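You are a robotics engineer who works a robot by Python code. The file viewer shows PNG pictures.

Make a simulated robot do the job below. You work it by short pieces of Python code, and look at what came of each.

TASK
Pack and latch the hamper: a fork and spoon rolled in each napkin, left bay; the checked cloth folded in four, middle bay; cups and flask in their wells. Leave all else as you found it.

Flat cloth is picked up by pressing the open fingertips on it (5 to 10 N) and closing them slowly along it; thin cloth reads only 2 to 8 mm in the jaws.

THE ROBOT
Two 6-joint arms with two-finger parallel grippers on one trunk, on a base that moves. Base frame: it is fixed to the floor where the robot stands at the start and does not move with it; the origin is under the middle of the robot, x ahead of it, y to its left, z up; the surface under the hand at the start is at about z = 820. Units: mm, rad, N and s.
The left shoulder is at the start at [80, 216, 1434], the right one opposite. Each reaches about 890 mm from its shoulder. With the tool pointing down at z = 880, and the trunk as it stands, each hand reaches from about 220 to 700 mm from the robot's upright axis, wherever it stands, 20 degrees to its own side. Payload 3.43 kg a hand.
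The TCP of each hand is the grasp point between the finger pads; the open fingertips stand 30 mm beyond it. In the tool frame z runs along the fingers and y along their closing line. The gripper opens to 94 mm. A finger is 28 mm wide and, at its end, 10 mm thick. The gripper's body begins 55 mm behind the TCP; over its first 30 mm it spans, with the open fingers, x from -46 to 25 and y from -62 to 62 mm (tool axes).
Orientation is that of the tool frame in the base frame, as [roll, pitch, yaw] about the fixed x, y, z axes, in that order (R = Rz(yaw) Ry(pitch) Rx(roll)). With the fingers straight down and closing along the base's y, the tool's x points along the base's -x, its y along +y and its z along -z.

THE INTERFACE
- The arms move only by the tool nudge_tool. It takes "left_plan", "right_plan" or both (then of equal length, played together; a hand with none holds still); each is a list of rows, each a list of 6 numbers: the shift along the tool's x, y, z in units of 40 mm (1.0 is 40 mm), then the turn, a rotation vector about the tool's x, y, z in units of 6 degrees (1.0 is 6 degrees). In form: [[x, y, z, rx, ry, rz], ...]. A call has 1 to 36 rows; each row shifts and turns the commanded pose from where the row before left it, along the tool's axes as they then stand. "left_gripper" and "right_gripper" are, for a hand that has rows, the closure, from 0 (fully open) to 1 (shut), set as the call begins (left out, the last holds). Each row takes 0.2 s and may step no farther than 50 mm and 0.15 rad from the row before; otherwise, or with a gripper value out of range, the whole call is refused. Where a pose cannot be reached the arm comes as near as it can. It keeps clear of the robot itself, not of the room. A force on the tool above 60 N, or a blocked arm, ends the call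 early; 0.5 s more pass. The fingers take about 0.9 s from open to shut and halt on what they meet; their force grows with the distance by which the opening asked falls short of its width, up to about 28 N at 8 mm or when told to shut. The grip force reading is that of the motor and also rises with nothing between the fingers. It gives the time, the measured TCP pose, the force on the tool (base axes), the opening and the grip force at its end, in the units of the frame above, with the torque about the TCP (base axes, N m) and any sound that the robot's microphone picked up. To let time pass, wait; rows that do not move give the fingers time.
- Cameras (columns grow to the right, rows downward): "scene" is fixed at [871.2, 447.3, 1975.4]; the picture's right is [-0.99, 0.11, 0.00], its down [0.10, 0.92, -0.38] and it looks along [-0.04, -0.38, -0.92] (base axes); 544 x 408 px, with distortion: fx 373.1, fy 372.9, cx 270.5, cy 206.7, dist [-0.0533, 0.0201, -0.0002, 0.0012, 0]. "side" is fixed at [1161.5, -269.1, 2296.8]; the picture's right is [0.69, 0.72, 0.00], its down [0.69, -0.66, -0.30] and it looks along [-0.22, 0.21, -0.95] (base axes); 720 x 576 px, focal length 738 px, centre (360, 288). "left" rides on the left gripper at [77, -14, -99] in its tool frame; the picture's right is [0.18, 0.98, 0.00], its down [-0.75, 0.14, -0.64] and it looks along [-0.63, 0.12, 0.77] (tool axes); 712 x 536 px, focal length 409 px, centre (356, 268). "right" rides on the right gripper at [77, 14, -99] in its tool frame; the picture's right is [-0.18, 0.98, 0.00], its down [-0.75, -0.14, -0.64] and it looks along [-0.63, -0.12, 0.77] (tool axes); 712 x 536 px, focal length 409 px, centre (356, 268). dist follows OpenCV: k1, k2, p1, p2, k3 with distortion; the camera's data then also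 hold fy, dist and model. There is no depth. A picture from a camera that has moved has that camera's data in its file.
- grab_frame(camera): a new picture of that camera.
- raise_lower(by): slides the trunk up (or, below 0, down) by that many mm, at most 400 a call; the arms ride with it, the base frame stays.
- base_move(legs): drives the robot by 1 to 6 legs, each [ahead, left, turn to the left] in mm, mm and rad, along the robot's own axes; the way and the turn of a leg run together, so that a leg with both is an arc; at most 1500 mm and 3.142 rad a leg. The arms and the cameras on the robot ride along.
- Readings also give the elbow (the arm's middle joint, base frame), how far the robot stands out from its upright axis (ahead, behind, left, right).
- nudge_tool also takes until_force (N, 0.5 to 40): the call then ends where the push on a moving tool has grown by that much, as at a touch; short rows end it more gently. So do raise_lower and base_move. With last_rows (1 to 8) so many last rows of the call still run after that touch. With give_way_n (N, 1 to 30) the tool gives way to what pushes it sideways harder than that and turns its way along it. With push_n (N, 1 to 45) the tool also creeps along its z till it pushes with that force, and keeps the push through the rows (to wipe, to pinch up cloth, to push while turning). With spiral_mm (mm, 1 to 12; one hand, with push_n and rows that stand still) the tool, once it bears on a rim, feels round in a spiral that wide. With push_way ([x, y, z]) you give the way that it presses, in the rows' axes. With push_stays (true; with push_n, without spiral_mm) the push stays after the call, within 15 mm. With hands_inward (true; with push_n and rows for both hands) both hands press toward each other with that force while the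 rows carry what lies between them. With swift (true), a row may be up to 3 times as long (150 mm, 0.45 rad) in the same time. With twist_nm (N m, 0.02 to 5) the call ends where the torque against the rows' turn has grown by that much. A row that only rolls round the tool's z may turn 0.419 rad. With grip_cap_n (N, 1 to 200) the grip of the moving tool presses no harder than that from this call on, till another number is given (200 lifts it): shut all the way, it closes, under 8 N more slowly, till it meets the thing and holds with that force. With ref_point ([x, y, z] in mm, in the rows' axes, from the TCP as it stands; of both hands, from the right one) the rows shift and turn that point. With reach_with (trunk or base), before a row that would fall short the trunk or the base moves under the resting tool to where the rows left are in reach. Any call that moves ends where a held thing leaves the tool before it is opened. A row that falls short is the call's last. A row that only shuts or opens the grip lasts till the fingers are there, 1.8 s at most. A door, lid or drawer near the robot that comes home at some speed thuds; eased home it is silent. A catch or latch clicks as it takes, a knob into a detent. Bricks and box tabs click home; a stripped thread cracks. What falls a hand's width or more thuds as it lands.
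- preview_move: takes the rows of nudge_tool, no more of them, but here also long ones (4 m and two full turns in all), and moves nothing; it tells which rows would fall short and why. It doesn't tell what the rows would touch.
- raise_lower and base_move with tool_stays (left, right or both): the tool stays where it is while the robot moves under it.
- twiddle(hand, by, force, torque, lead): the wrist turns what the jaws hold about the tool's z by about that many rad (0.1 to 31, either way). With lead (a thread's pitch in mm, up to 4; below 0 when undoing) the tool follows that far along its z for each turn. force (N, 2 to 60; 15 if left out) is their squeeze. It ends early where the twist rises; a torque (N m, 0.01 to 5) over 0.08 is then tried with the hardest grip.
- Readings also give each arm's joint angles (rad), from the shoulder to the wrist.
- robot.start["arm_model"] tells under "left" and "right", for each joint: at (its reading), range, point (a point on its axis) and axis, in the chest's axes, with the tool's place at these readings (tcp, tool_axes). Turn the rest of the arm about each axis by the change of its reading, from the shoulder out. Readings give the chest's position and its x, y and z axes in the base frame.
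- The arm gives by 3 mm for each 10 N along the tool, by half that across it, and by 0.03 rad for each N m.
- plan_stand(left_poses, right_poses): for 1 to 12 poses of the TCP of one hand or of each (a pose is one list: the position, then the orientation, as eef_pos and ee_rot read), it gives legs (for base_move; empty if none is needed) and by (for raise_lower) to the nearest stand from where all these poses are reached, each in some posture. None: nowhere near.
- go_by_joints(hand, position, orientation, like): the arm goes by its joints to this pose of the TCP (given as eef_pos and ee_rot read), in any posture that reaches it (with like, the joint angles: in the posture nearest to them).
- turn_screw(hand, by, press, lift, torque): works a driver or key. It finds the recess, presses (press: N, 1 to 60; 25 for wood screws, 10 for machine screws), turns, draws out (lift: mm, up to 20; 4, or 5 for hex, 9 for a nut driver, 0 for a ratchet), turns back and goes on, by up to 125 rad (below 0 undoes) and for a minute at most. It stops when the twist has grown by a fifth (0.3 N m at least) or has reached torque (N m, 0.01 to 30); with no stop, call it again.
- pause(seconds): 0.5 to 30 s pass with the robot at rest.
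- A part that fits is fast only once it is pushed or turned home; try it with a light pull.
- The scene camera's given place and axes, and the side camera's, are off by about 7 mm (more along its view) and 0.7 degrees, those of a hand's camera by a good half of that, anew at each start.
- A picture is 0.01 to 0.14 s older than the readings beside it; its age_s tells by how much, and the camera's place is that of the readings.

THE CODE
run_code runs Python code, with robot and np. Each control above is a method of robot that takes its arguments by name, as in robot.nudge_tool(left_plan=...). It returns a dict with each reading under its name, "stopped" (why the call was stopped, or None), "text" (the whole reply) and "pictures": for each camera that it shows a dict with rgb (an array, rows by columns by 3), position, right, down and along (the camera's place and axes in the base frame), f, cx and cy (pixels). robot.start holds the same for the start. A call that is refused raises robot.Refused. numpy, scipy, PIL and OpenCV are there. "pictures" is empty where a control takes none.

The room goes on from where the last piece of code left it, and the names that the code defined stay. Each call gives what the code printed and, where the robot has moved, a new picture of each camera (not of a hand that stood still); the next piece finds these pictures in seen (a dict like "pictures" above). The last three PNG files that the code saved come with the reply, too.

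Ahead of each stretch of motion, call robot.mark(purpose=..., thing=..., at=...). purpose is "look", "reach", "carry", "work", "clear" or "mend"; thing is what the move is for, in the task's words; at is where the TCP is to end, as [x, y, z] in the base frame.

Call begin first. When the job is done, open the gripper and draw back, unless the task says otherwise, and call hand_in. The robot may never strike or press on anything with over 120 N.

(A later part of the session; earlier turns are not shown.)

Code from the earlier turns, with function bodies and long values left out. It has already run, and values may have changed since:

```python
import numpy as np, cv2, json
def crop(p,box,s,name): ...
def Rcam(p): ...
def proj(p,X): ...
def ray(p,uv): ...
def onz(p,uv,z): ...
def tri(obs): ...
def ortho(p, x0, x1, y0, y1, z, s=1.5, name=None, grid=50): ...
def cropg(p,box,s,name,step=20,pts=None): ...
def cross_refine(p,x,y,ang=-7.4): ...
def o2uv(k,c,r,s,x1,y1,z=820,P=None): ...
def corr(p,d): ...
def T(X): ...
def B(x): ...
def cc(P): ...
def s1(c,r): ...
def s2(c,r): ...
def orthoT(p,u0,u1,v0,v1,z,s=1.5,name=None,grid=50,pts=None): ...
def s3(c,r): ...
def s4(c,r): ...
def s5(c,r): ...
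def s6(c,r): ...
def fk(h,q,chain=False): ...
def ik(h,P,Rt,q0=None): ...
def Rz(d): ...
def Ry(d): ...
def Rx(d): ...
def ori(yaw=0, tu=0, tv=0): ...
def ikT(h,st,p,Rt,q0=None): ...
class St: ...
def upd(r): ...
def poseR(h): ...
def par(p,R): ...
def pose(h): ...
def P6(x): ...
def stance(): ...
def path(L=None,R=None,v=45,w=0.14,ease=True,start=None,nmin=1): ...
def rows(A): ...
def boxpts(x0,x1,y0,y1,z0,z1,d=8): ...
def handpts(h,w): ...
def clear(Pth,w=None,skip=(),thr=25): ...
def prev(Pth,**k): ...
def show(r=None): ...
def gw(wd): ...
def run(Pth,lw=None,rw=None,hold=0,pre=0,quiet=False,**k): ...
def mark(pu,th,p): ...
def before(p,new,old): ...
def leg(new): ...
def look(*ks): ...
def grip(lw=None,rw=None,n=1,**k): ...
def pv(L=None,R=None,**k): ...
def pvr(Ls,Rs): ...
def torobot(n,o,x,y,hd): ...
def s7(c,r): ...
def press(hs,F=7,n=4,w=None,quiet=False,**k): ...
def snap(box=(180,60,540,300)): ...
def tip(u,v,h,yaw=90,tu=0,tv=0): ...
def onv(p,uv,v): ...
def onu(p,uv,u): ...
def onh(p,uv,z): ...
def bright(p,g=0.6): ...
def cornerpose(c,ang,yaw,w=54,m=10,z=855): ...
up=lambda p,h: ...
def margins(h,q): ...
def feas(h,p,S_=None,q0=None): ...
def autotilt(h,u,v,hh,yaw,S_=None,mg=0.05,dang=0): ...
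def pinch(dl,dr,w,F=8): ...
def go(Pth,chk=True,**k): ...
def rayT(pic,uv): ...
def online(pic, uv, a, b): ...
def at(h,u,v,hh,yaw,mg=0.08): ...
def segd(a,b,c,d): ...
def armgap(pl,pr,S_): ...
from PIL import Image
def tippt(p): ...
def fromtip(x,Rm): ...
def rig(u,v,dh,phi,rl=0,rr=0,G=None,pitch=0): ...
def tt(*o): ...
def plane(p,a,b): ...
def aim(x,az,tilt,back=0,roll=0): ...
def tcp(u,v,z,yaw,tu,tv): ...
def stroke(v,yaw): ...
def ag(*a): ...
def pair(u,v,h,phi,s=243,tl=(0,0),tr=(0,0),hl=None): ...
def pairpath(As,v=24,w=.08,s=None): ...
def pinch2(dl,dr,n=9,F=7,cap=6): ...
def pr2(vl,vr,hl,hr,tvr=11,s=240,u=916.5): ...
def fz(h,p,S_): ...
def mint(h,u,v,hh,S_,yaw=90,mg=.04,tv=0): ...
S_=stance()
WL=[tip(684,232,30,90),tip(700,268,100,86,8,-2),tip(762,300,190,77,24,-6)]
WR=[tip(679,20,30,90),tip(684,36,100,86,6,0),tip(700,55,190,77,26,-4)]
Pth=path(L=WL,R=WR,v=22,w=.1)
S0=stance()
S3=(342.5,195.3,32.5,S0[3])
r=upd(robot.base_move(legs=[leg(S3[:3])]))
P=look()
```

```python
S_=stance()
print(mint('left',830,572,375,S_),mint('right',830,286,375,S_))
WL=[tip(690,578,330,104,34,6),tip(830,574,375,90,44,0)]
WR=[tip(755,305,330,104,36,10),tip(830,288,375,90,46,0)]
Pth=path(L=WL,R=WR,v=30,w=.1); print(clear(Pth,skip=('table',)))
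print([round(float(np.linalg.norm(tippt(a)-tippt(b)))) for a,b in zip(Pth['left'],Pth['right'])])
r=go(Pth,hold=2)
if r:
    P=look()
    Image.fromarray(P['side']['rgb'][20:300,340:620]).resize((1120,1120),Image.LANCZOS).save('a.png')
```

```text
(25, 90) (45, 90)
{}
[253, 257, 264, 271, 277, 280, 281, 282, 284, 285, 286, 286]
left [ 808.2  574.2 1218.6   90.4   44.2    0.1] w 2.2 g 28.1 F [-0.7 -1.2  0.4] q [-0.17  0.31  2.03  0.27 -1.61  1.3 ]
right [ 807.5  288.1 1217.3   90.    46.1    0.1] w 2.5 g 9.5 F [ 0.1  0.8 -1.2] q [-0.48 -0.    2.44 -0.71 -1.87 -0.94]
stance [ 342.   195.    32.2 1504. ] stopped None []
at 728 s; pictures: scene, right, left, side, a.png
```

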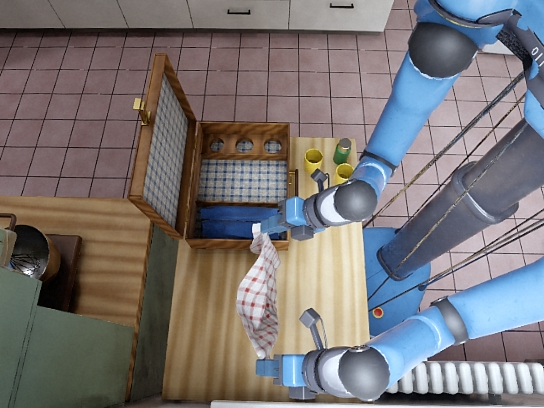

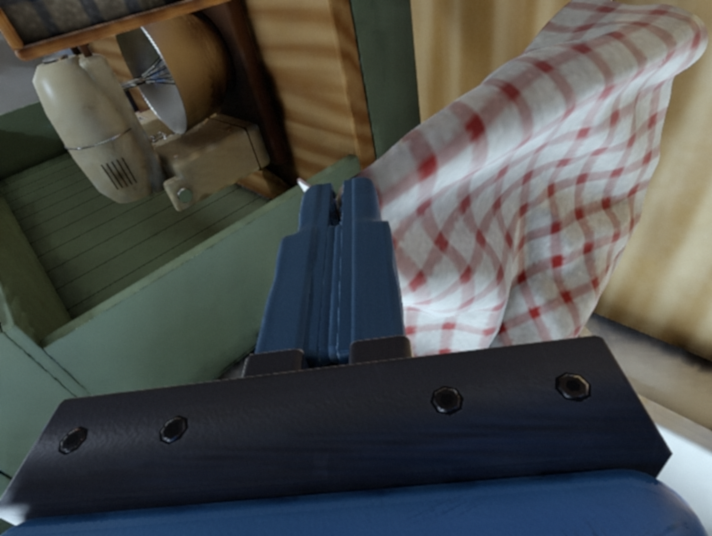

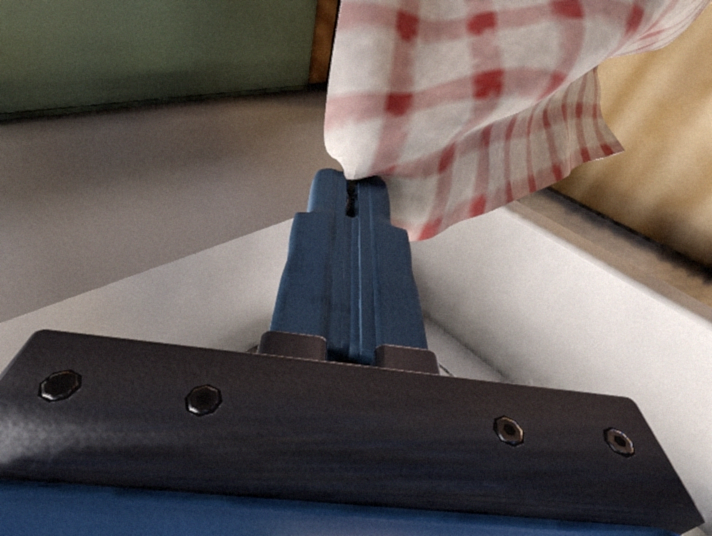

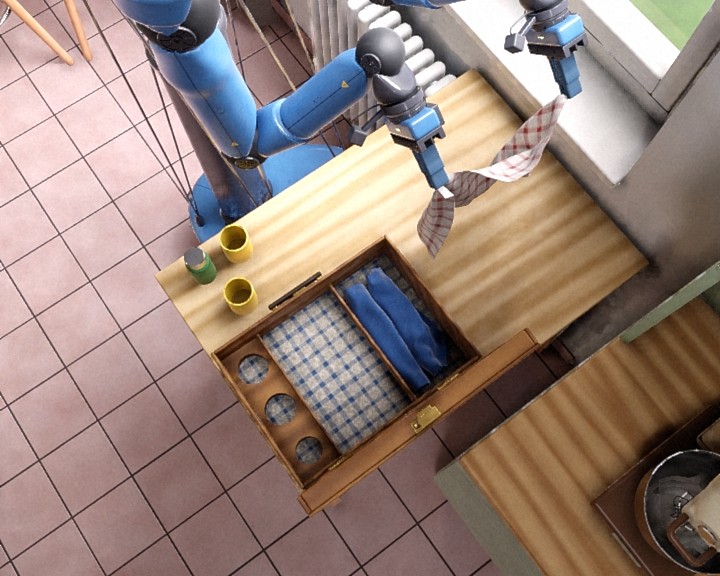

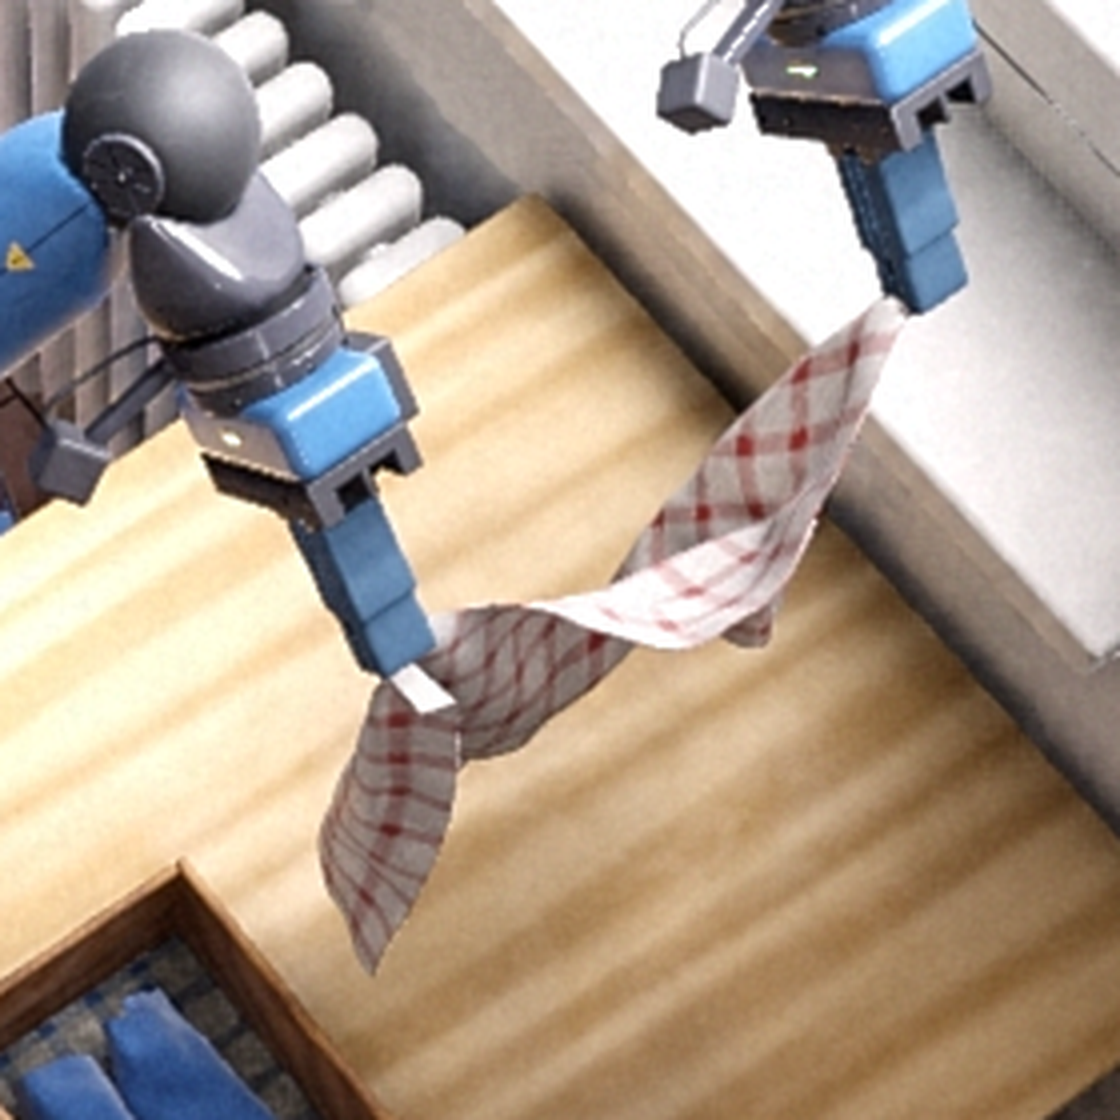

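```python
cropg(P['side'],(405,85,580,265),6,'a.png',10)
cropg(P['scene'],(225,215,305,375),7,'b.png',10)
Image.fromarray(P['right']['rgb'][0:360,290:712]).resize((1266,1080),Image.LANCZOS).save('c.png')
```

```text
at 728 s; pictures: a.png, b.png, c.png
```

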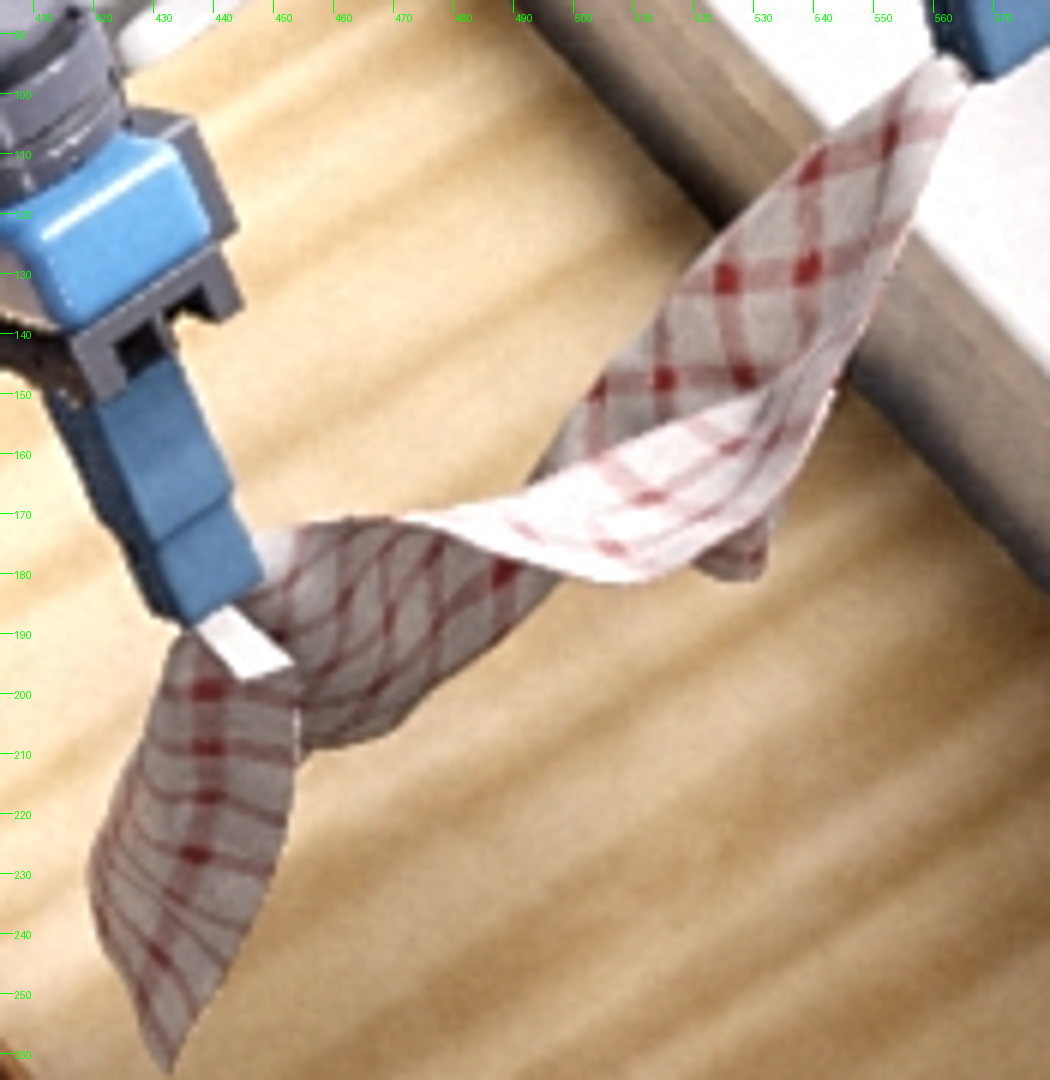

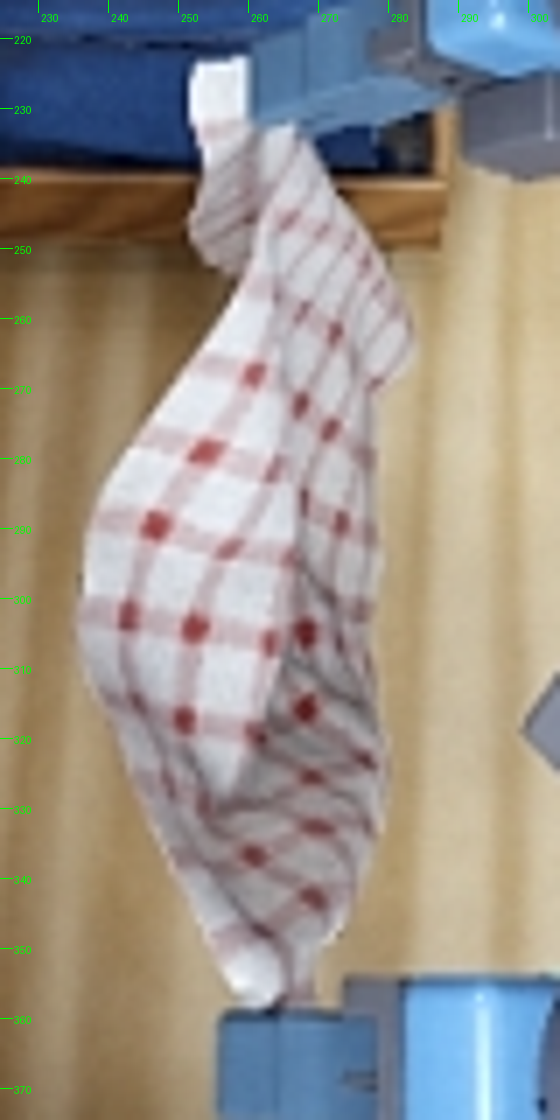

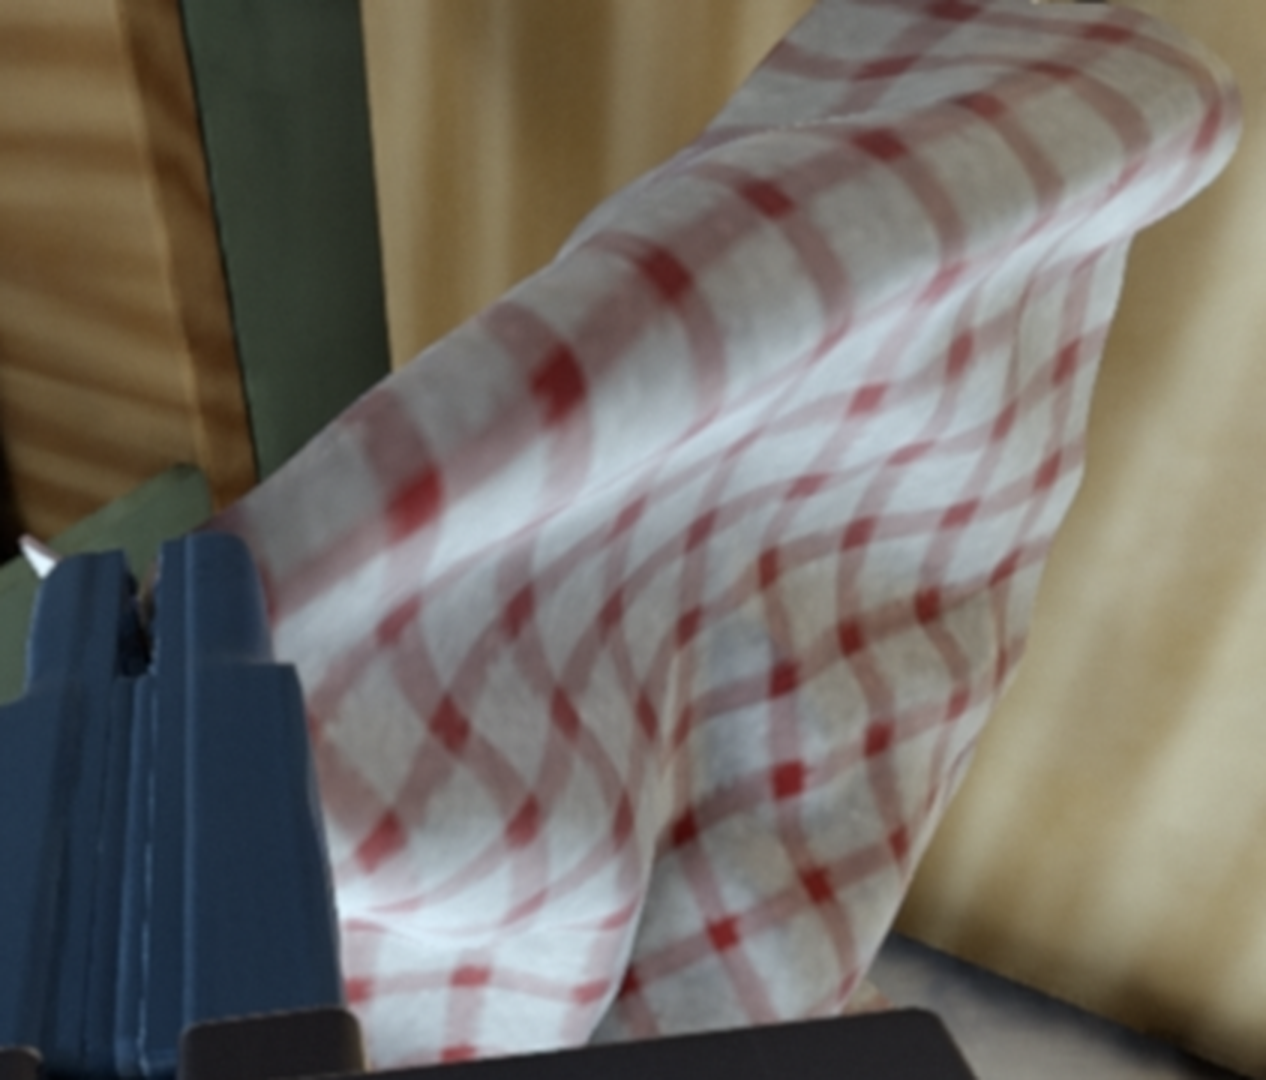

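```python
L_,R_,Ss,Sc=P['left'],P['right'],P['side'],P['scene']
print('bottom left',tt((L_,(622,152)),(Ss,(531,180))))
for uv in[(252,247),(258,254),(283,263),(256,240)]: print('bottom right',uv,tt((Sc,uv),(Ss,(432,263))))
sd=[(492,173),(506,176),(523,171),(533,157),(543,140),(551,123)]
for a in[(260.5,268),(253.5,279),(246.5,289.5),(242.5,302.5),(243,315),(248,326),(254,337)]:
    best=sorted([(float(np.max(tt((Sc,a),(Ss,b))[1])),b,tt((Sc,a),(Ss,b))[0]) for b in sd+[(513,167),(526,158),(552,107),(538,129)]],key=lambda x:x[0])[0]; print(a,best)
Image.fromarray(L_['rgb'][0:260,300:712]).resize((1236,780),Image.LANCZOS).save('a.png')
```

```text
bottom left (array([808.8, 620.9, 776.6]), array([3.9, 3.9]))
bottom right (252, 247) (array([869.6, 263.9, 946.8]), array([3., 3.]))
bottom right (258, 254) (array([856.6, 274.6, 904.5]), array([6.5, 6.5]))
bottom right (283, 263) (array([808. , 290.3, 818.5]), array([36.4, 36.4]))
bottom right (256, 240) (array([866.2, 253.8, 969.5]), array([12.3, 12.3]))
(260.5, 268) (11.7, (492, 173), array([ 844.3,  377.5, 1168.1]))
(253.5, 279) (0.4, (492, 173), array([ 849. ,  392.4, 1145.8]))
(246.5, 289.5) (0.6, (506, 176), array([ 864.3,  414. , 1133.4]))
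(242.5, 302.5) (0.8, (523, 171), array([ 873.1,  443.5, 1133.2]))
(243, 315) (0.4, (543, 140), array([ 865.8,  476.6, 1196.6]))
(248, 326) (0.0, (543, 140), array([ 856.3,  495.2, 1162.7]))
(254, 337) (0.6, (543, 140), array([ 845. ,  515.5, 1124.9]))
at 728 s; pictures: a.png
```

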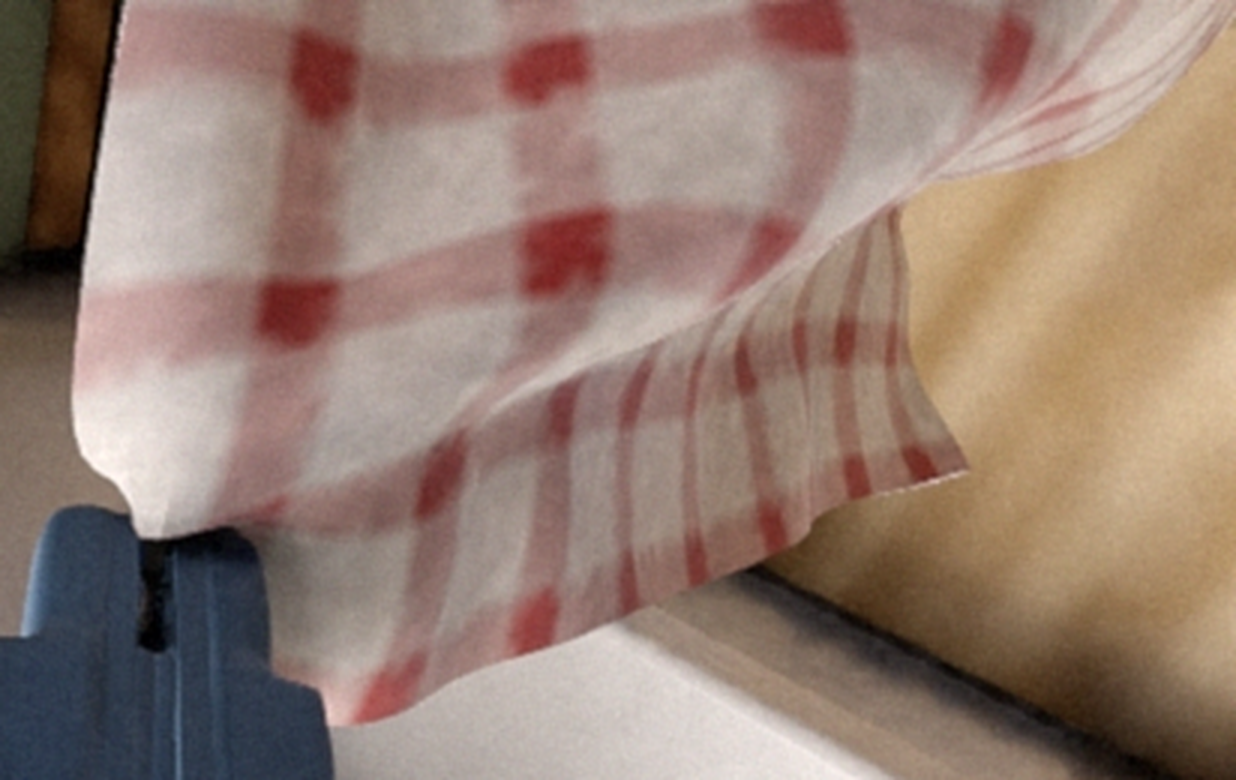

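```python
S_=stance()
for u,hh in((790,365),(760,340),(735,290),(680,230),(620,170),(565,125)): print(u,hh,mint('left',u,578,hh,S_),mint('right',u,224,hh,S_),mint('right',u,224,hh,S_,tv=10))
WL=[tip(785,577,368,90,42,0)]; WR=[tip(785,235,368,90,54,0)]
Pth=path(L=WL,R=WR,v=14,w=.1); prev(Pth)
```

```text
790 365 (30, 90) (65, 90) (75, 90)
760 340 (25, 90) (60, 90) (70, 90)
735 290 (20, 90) (45, 90) (55, 90)
680 230 (10, 90) (15, 75) (5, 90)
620 170 (0, 90) (-5, 50) (-10, 60)
565 125 (-10, 90) (-10, 40) (-10, 45)
rows 7 | right hand would fall short: row 6 (row 6: joint 3 at its end (1 is at the shoulder); short by 7.0 mm and 0.017 rad; no clear posture reaches the last pose from here; it does with the base -71.0 mm ahead and 71.0 to the left; it does with the tool turned by [-0.035, -0.262, 0.0] rad about the base axes; with reach_with the robot looks for a place from which the rows are in reach)
clear {}
at 728 s; pictures: scene, side
```

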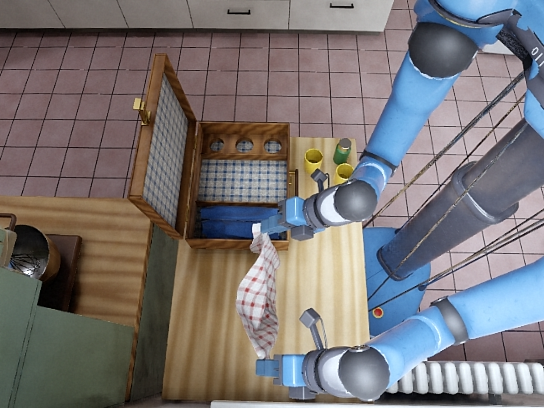

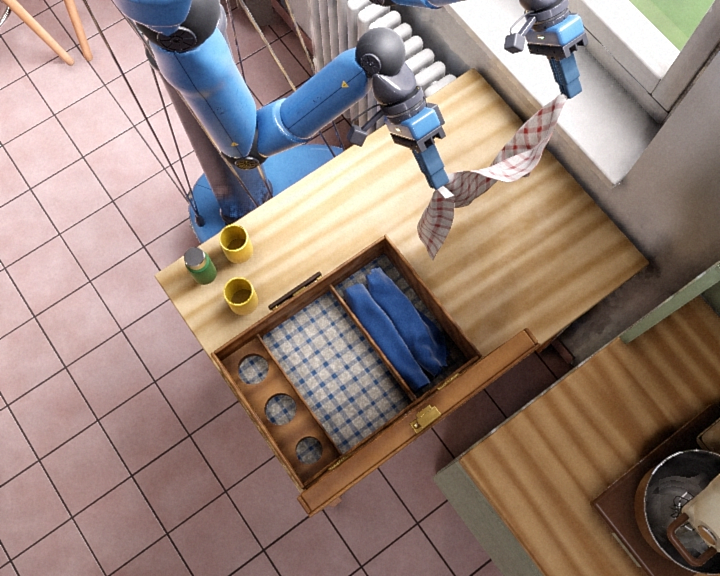

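```python
WL=[tip(780,592,330,90,38,0),tip(728,577,290,90,32,0)]; WR=[tip(780,270,330,90,49,0),tip(728,235,290,90,46,-3)]
Pth=path(L=WL,R=WR,v=16,w=.1); print(clear(Pth),[fz('right',p,S_) for p in Pth['right'][::2]])
r=go(Pth,hold=3)
if r:
    P=look()
    cropg(P['side'],(330,50,540,260),5,'a.png',10)
    cropg(P['scene'],(260,195,340,375),6,'b.png',10)
```

```text
{} [(0.0, 0.12, 2), (0.0, 0.12, 2), (0.0, 0.12, 2), (0.0, 0.12, 2), (0.0, 0.12, 2), (0.0, 0.11, 2)]
left [ 712.2  578.  1135.7   89.7   31.7    0. ] w 2.2 g 28.2 F [ 1.  -0.8  0.9] q [-0.09  0.1   2.13  0.24 -1.72  1.19]
right [ 706.8  237.1 1131.8   90.2   45.9   -3.1] w 2.5 g 10.1 F [0.5 2.6 0.3] q [-0.83 -0.38  2.45 -0.84 -1.84 -0.5 ]
stance [ 342.7  195.5   32.2 1504. ] stopped None []
at 733 s; pictures: scene, right, left, side, a.png, b.png
```

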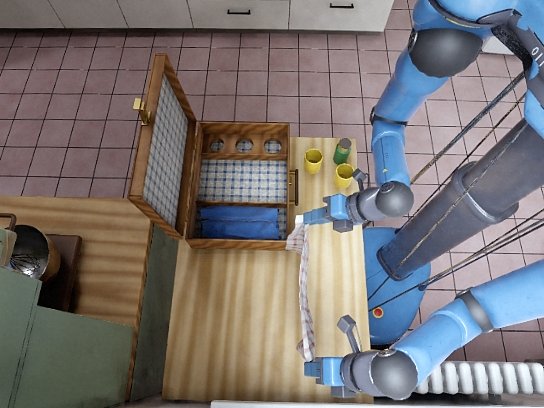

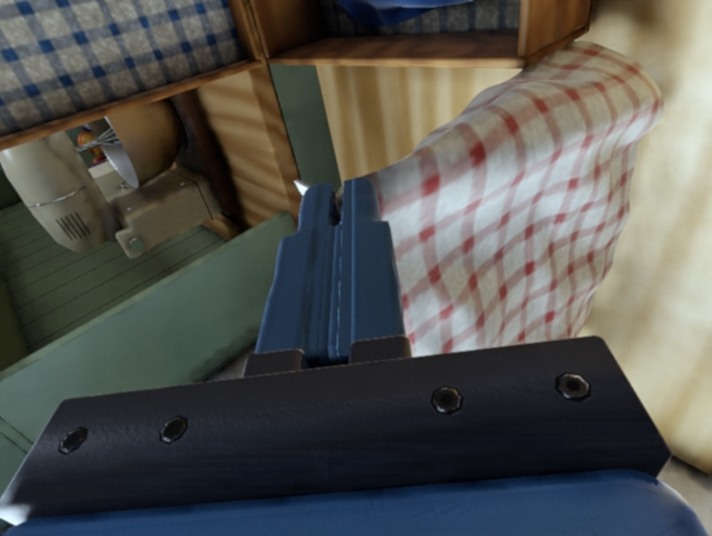

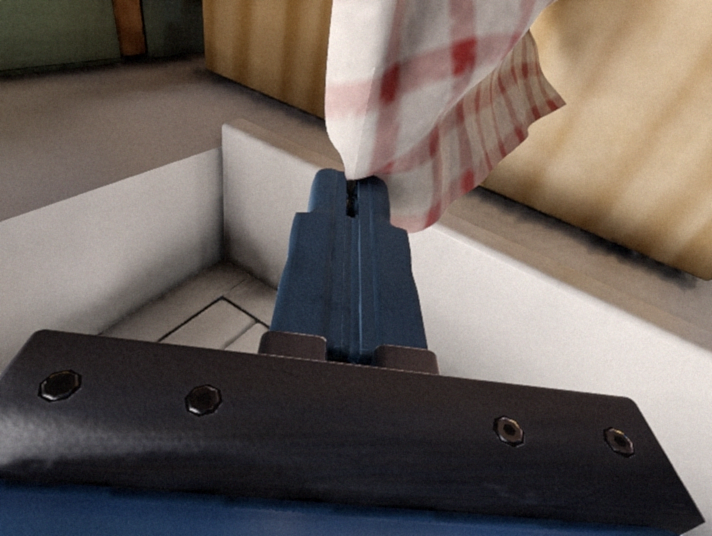

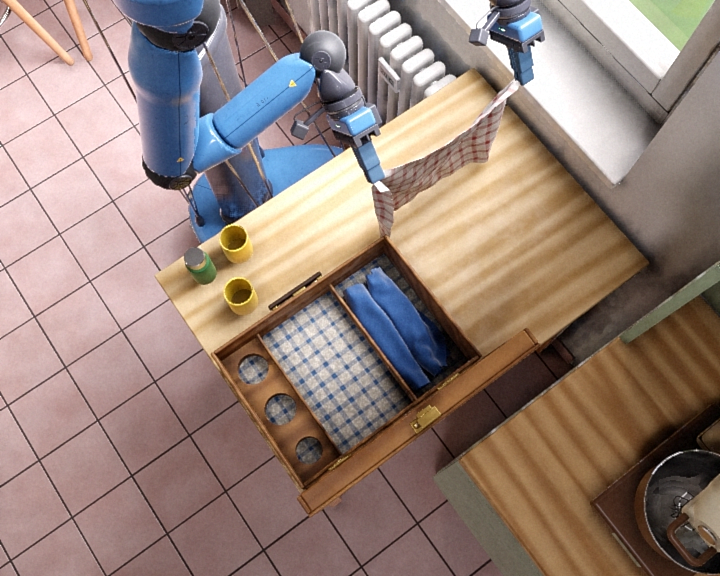

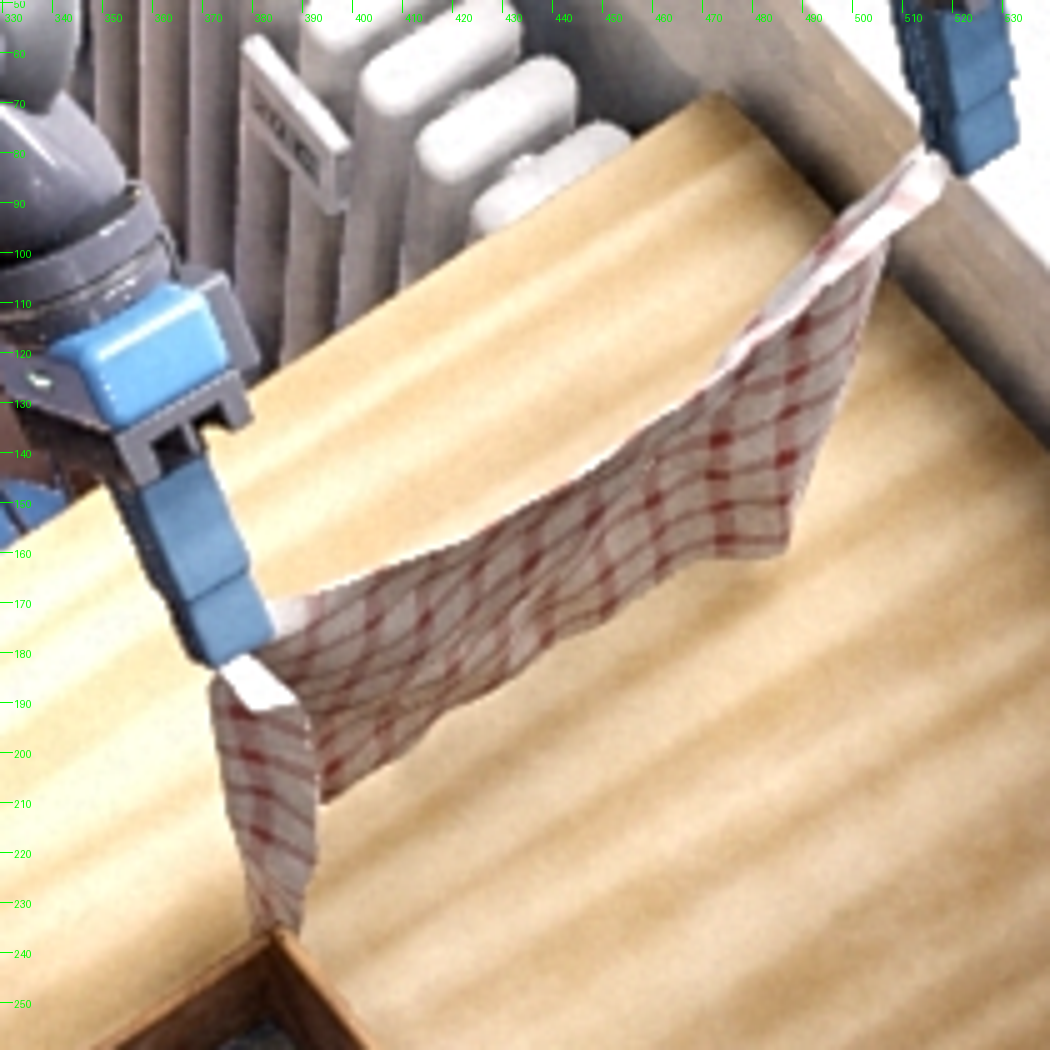

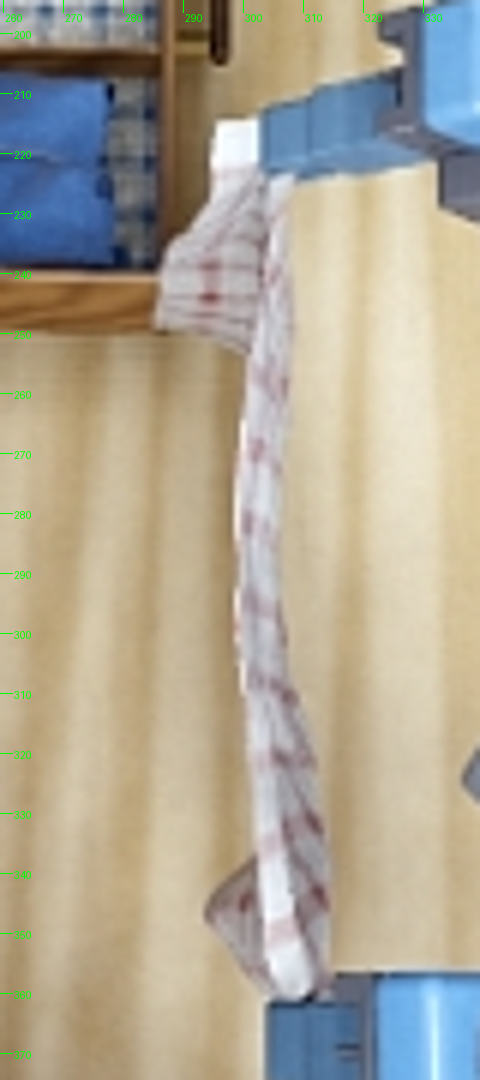

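```python
L_,R_,Ss,Sc=P['left'],P['right'],P['side'],P['scene']
print('bottom left',tt((L_,(565,103)),(Ss,(487,160))), tt((Sc,(293.5,347)),(Ss,(487,160))), tt((L_,(565,103)),(Sc,(293.5,347))))
print('tip',tt((Sc,(295.5,214.5)),(Ss,(380,191.5))), tt((Sc,(295.5,222)),(Ss,(388,190))))
cropg(R_,(380,0,712,360),3,'a.png',20)
def zrot(p,a):
    return fromtip(tippt(p),Rz(a)@ori(*p[3:]))
for hh,u,t in((268,712,36),(268,712,42),(240,680,25),(240,680,32),(200,640,15)):
    print(hh,t,[(a,fz('right',zrot(tip(u,222,hh,90,t,0),a),S_)) for a in(0,-15,-30)])
```

```text
bottom left (array([693.2, 597.3, 720.2]), array([3.6, 3.6])) (array([741.3, 526.6, 871.7]), array([3., 3.])) (array([716.1, 544.6, 927.1]), array([34.6, 34.6]))
tip (array([ 752.7,  224.5, 1115.9]), array([0.7, 0.7])) (array([ 753.2,  240.6, 1104.3]), array([0.6, 0.6]))
268 36 [(0, (0.0, 0.06, 2)), (-15, (0.0, 0.01, 4)), (-30, (23.2, 0.0, 4))]
268 42 [(0, (0.0, 0.09, 2)), (-15, (0.0, 0.03, 4)), (-30, (23.0, 0.0, 4))]
240 25 [(0, (0.0, 0.07, 2)), (-15, (0.5, 0.0, 4)), (-30, (19.0, 0.0, 4))]
240 32 [(0, (0.0, 0.1, 2)), (-15, (0.0, 0.01, 4)), (-30, (21.3, 0.0, 4))]
200 15 [(0, (0.0, 0.14, 2)), (-15, (0.0, 0.06, 4)), (-30, (3.0, 0.0, 4))]
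at 733 s; pictures: a.png
```

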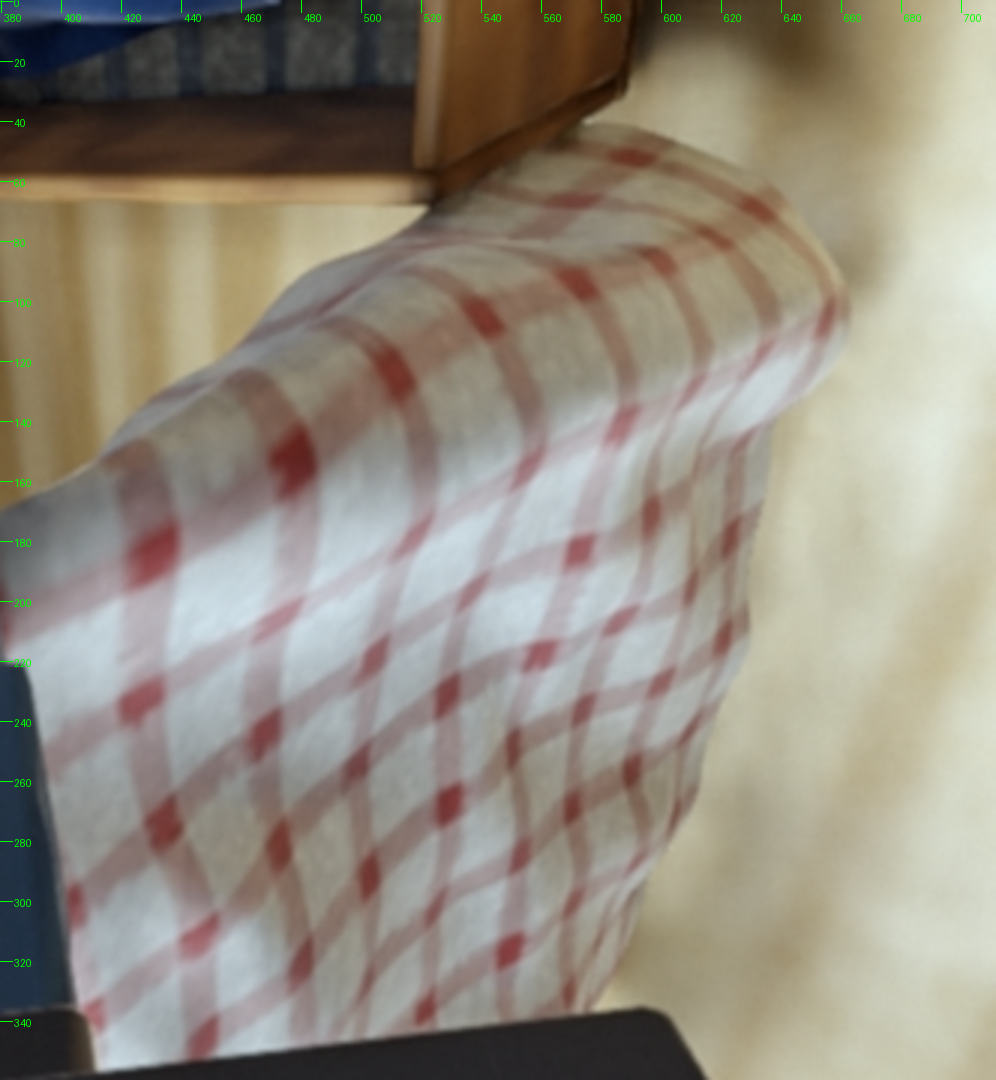

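```python
print(np.round(onh(L_,(565,103),865)))
WL=[tip(716,580,285,90,28,0)]; WR=[tip(716,227,285,90,42,-4)]
Pth=path(L=WL,R=WR,v=5,w=.1); print([fz('right',p,S_) for p in Pth['right'][::2]])
r=go(Pth,hold=3)
if r:
    P=look()
    cropg(P['side'],(330,50,540,260),5,'a.png',10)
    cropg(P['scene'],(260,195,340,375),6,'b.png',10)
```

```text
[688. 572. 865.]
[(0.0, 0.11, 2), (0.0, 0.1, 2), (0.0, 0.09, 2)]
left [ 702.   579.9 1132.9   89.9   28.1   -0.2] w 2.2 g 28.1 F [ 0.2 -3.3  0.9] q [-0.08  0.11  2.13  0.23 -1.78  1.19]
right [ 696.3  229.  1128.3   90.1   42.1   -4. ] w 2.5 g 9.9 F [ 0.1  3.5 -1. ] q [-0.83 -0.39  2.48 -0.79 -1.9  -0.49]
stance [ 342.5  195.3   32.2 1504. ] stopped None []
at 737 s; pictures: scene, right, left, side, a.png, b.png
```

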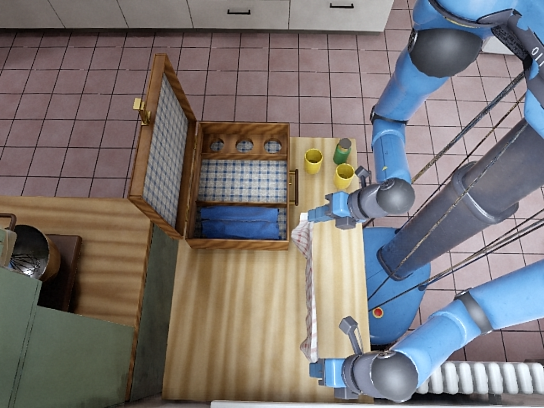

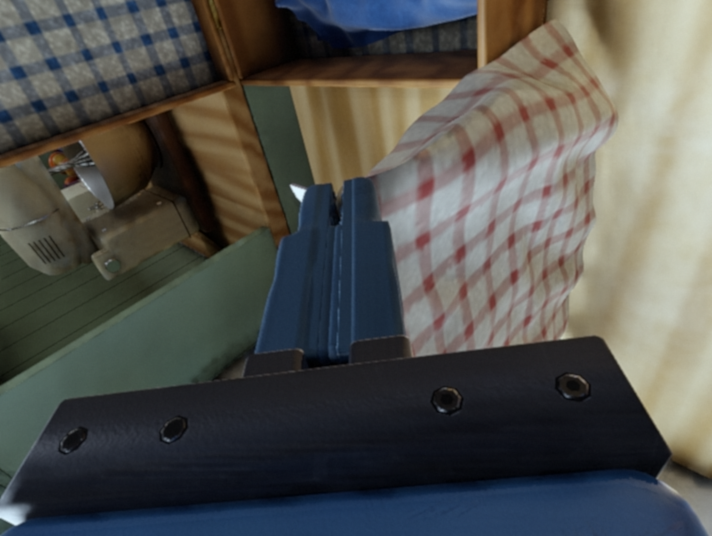

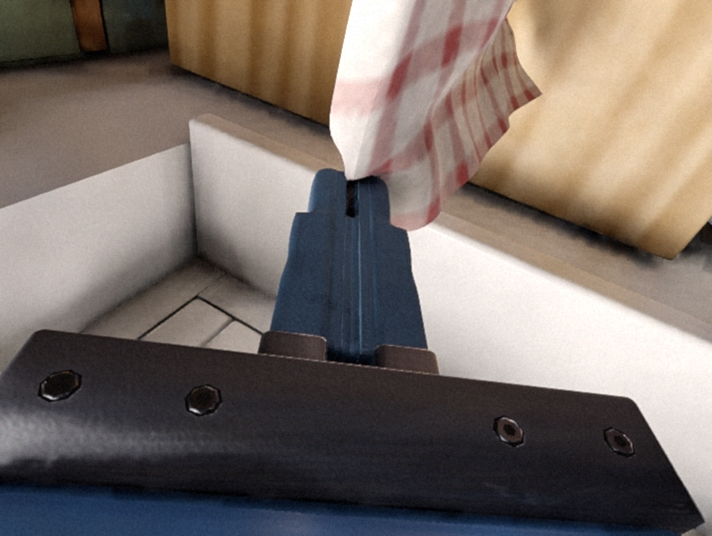

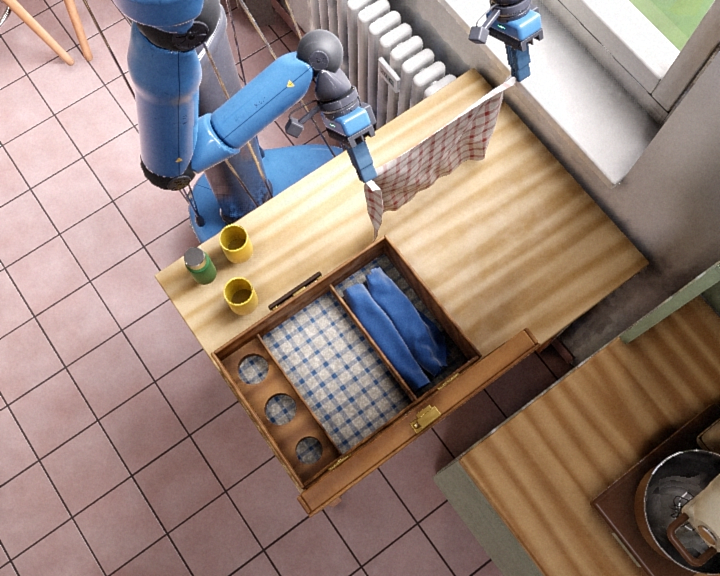

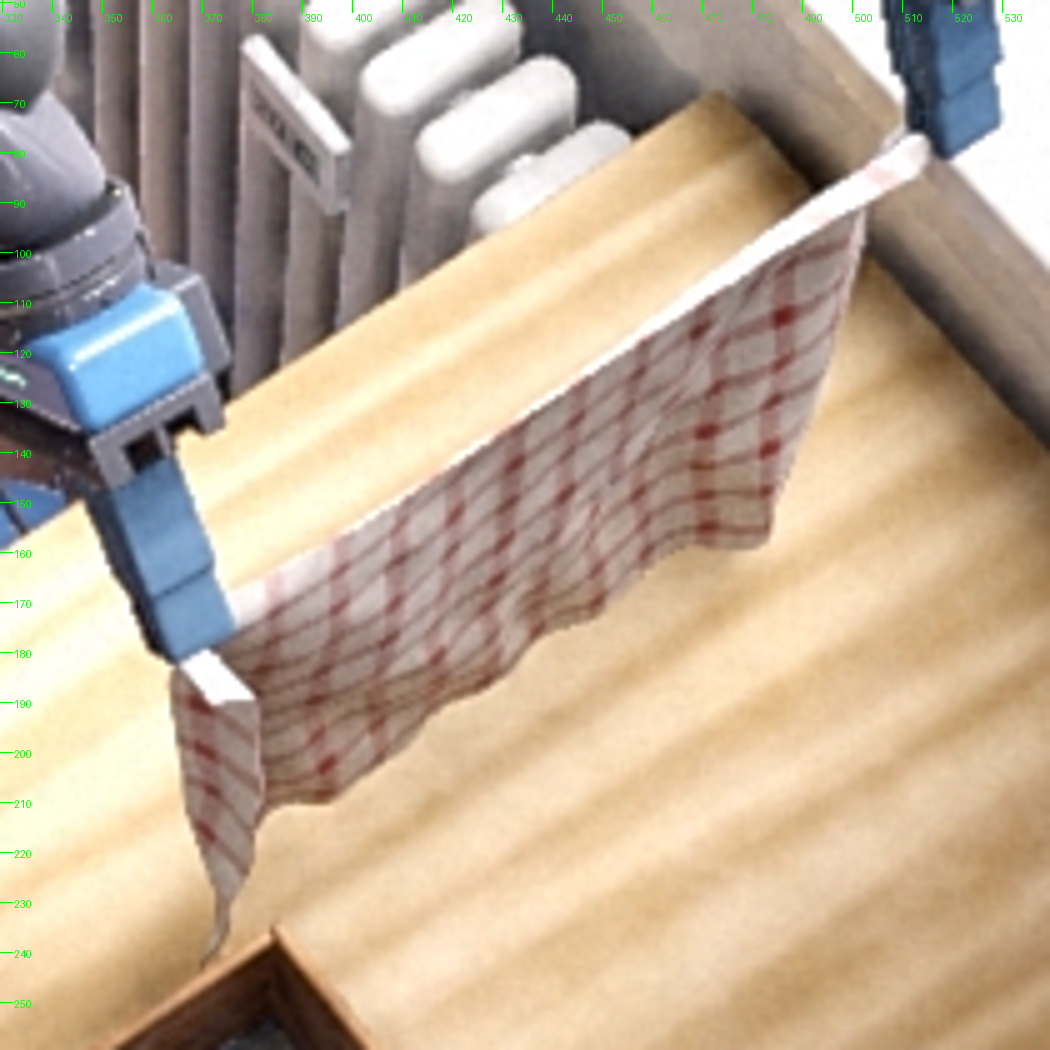

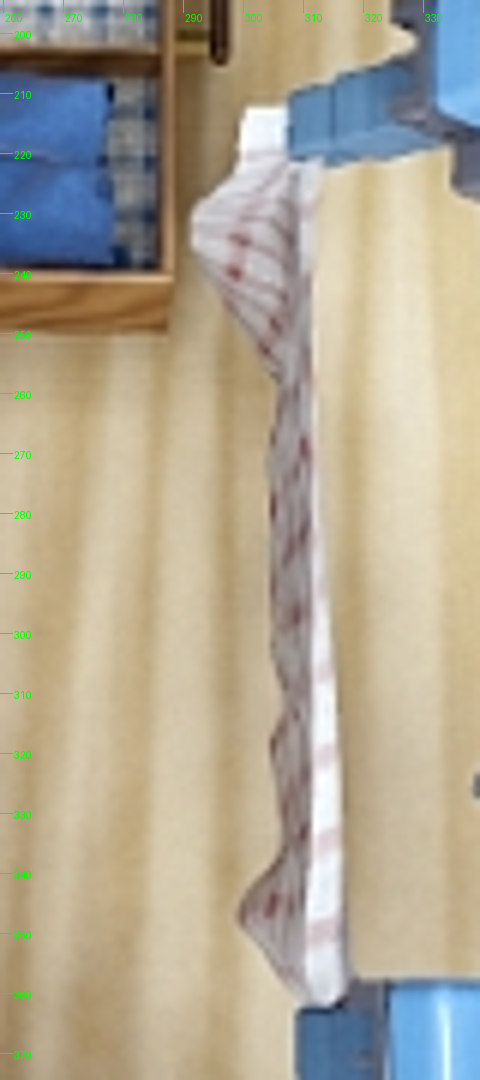

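```python
U=[(702,256,25,36),(660,214,16,22),(606,162,6,8),(562,124,0,0)]
WL=[tip(u,577,h,90,tl,0) for u,h,tl,tr_ in U]; WR=[tip(u,227,h,90,tr_,t2) for (u,h,tl,tr_),t2 in zip(U,(-2,2,4,4))]
Pth=path(L=WL,R=WR,v=14,w=.1); print([fz('right',p,S_) for p in Pth['right'][::2]],[fz('left',p,S_) for p in Pth['left'][::3]]); prev(Pth)
mark('work','checked cloth, lower half laid',WR[-1])
r=go(Pth,hold=1)
if r:
    P=look()
    orthoT(P['side'],500,780,170,640,823,2.6,'a.png',20)
    orthoT(P['scene'],500,780,170,640,823,2.6,'b.png',20)
```

```text
[(0.0, 0.09, 2), (0.0, 0.1, 2), (0.0, 0.11, 2), (0.0, 0.11, 2), (0.0, 0.13, 2), (0.0, 0.16, 2), (0.0, 0.21, 2), (0.0, 0.25, 2), (0.0, 0.3, 2)] [(0.0, 0.22, 4), (0.0, 0.25, 4), (0.0, 0.2, 4), (0.0, 0.18, 4), (0.0, 0.17, 4), (0.0, 0.18, 4)]
rows 17 | every row is in reach
clear {}
left [562.2 577.3 974.9  90.1  -0.1   0.3] w 2.2 g 27.8 F [ 0.7 -0.   2. ] q [-0.03 -0.13  1.94 -0.   -1.81  1.04]
right [561.4 225.6 975.   89.7  -0.    4.1] w 2.5 g 9.8 F [-0.5  0.7  1.3] q [-0.78 -0.56  2.25  0.02 -1.63 -0.22]
stance [ 342.5  195.4   32.2 1504. ] stopped None []
at 741 s; pictures: scene, right, left, side, a.png, b.png
```

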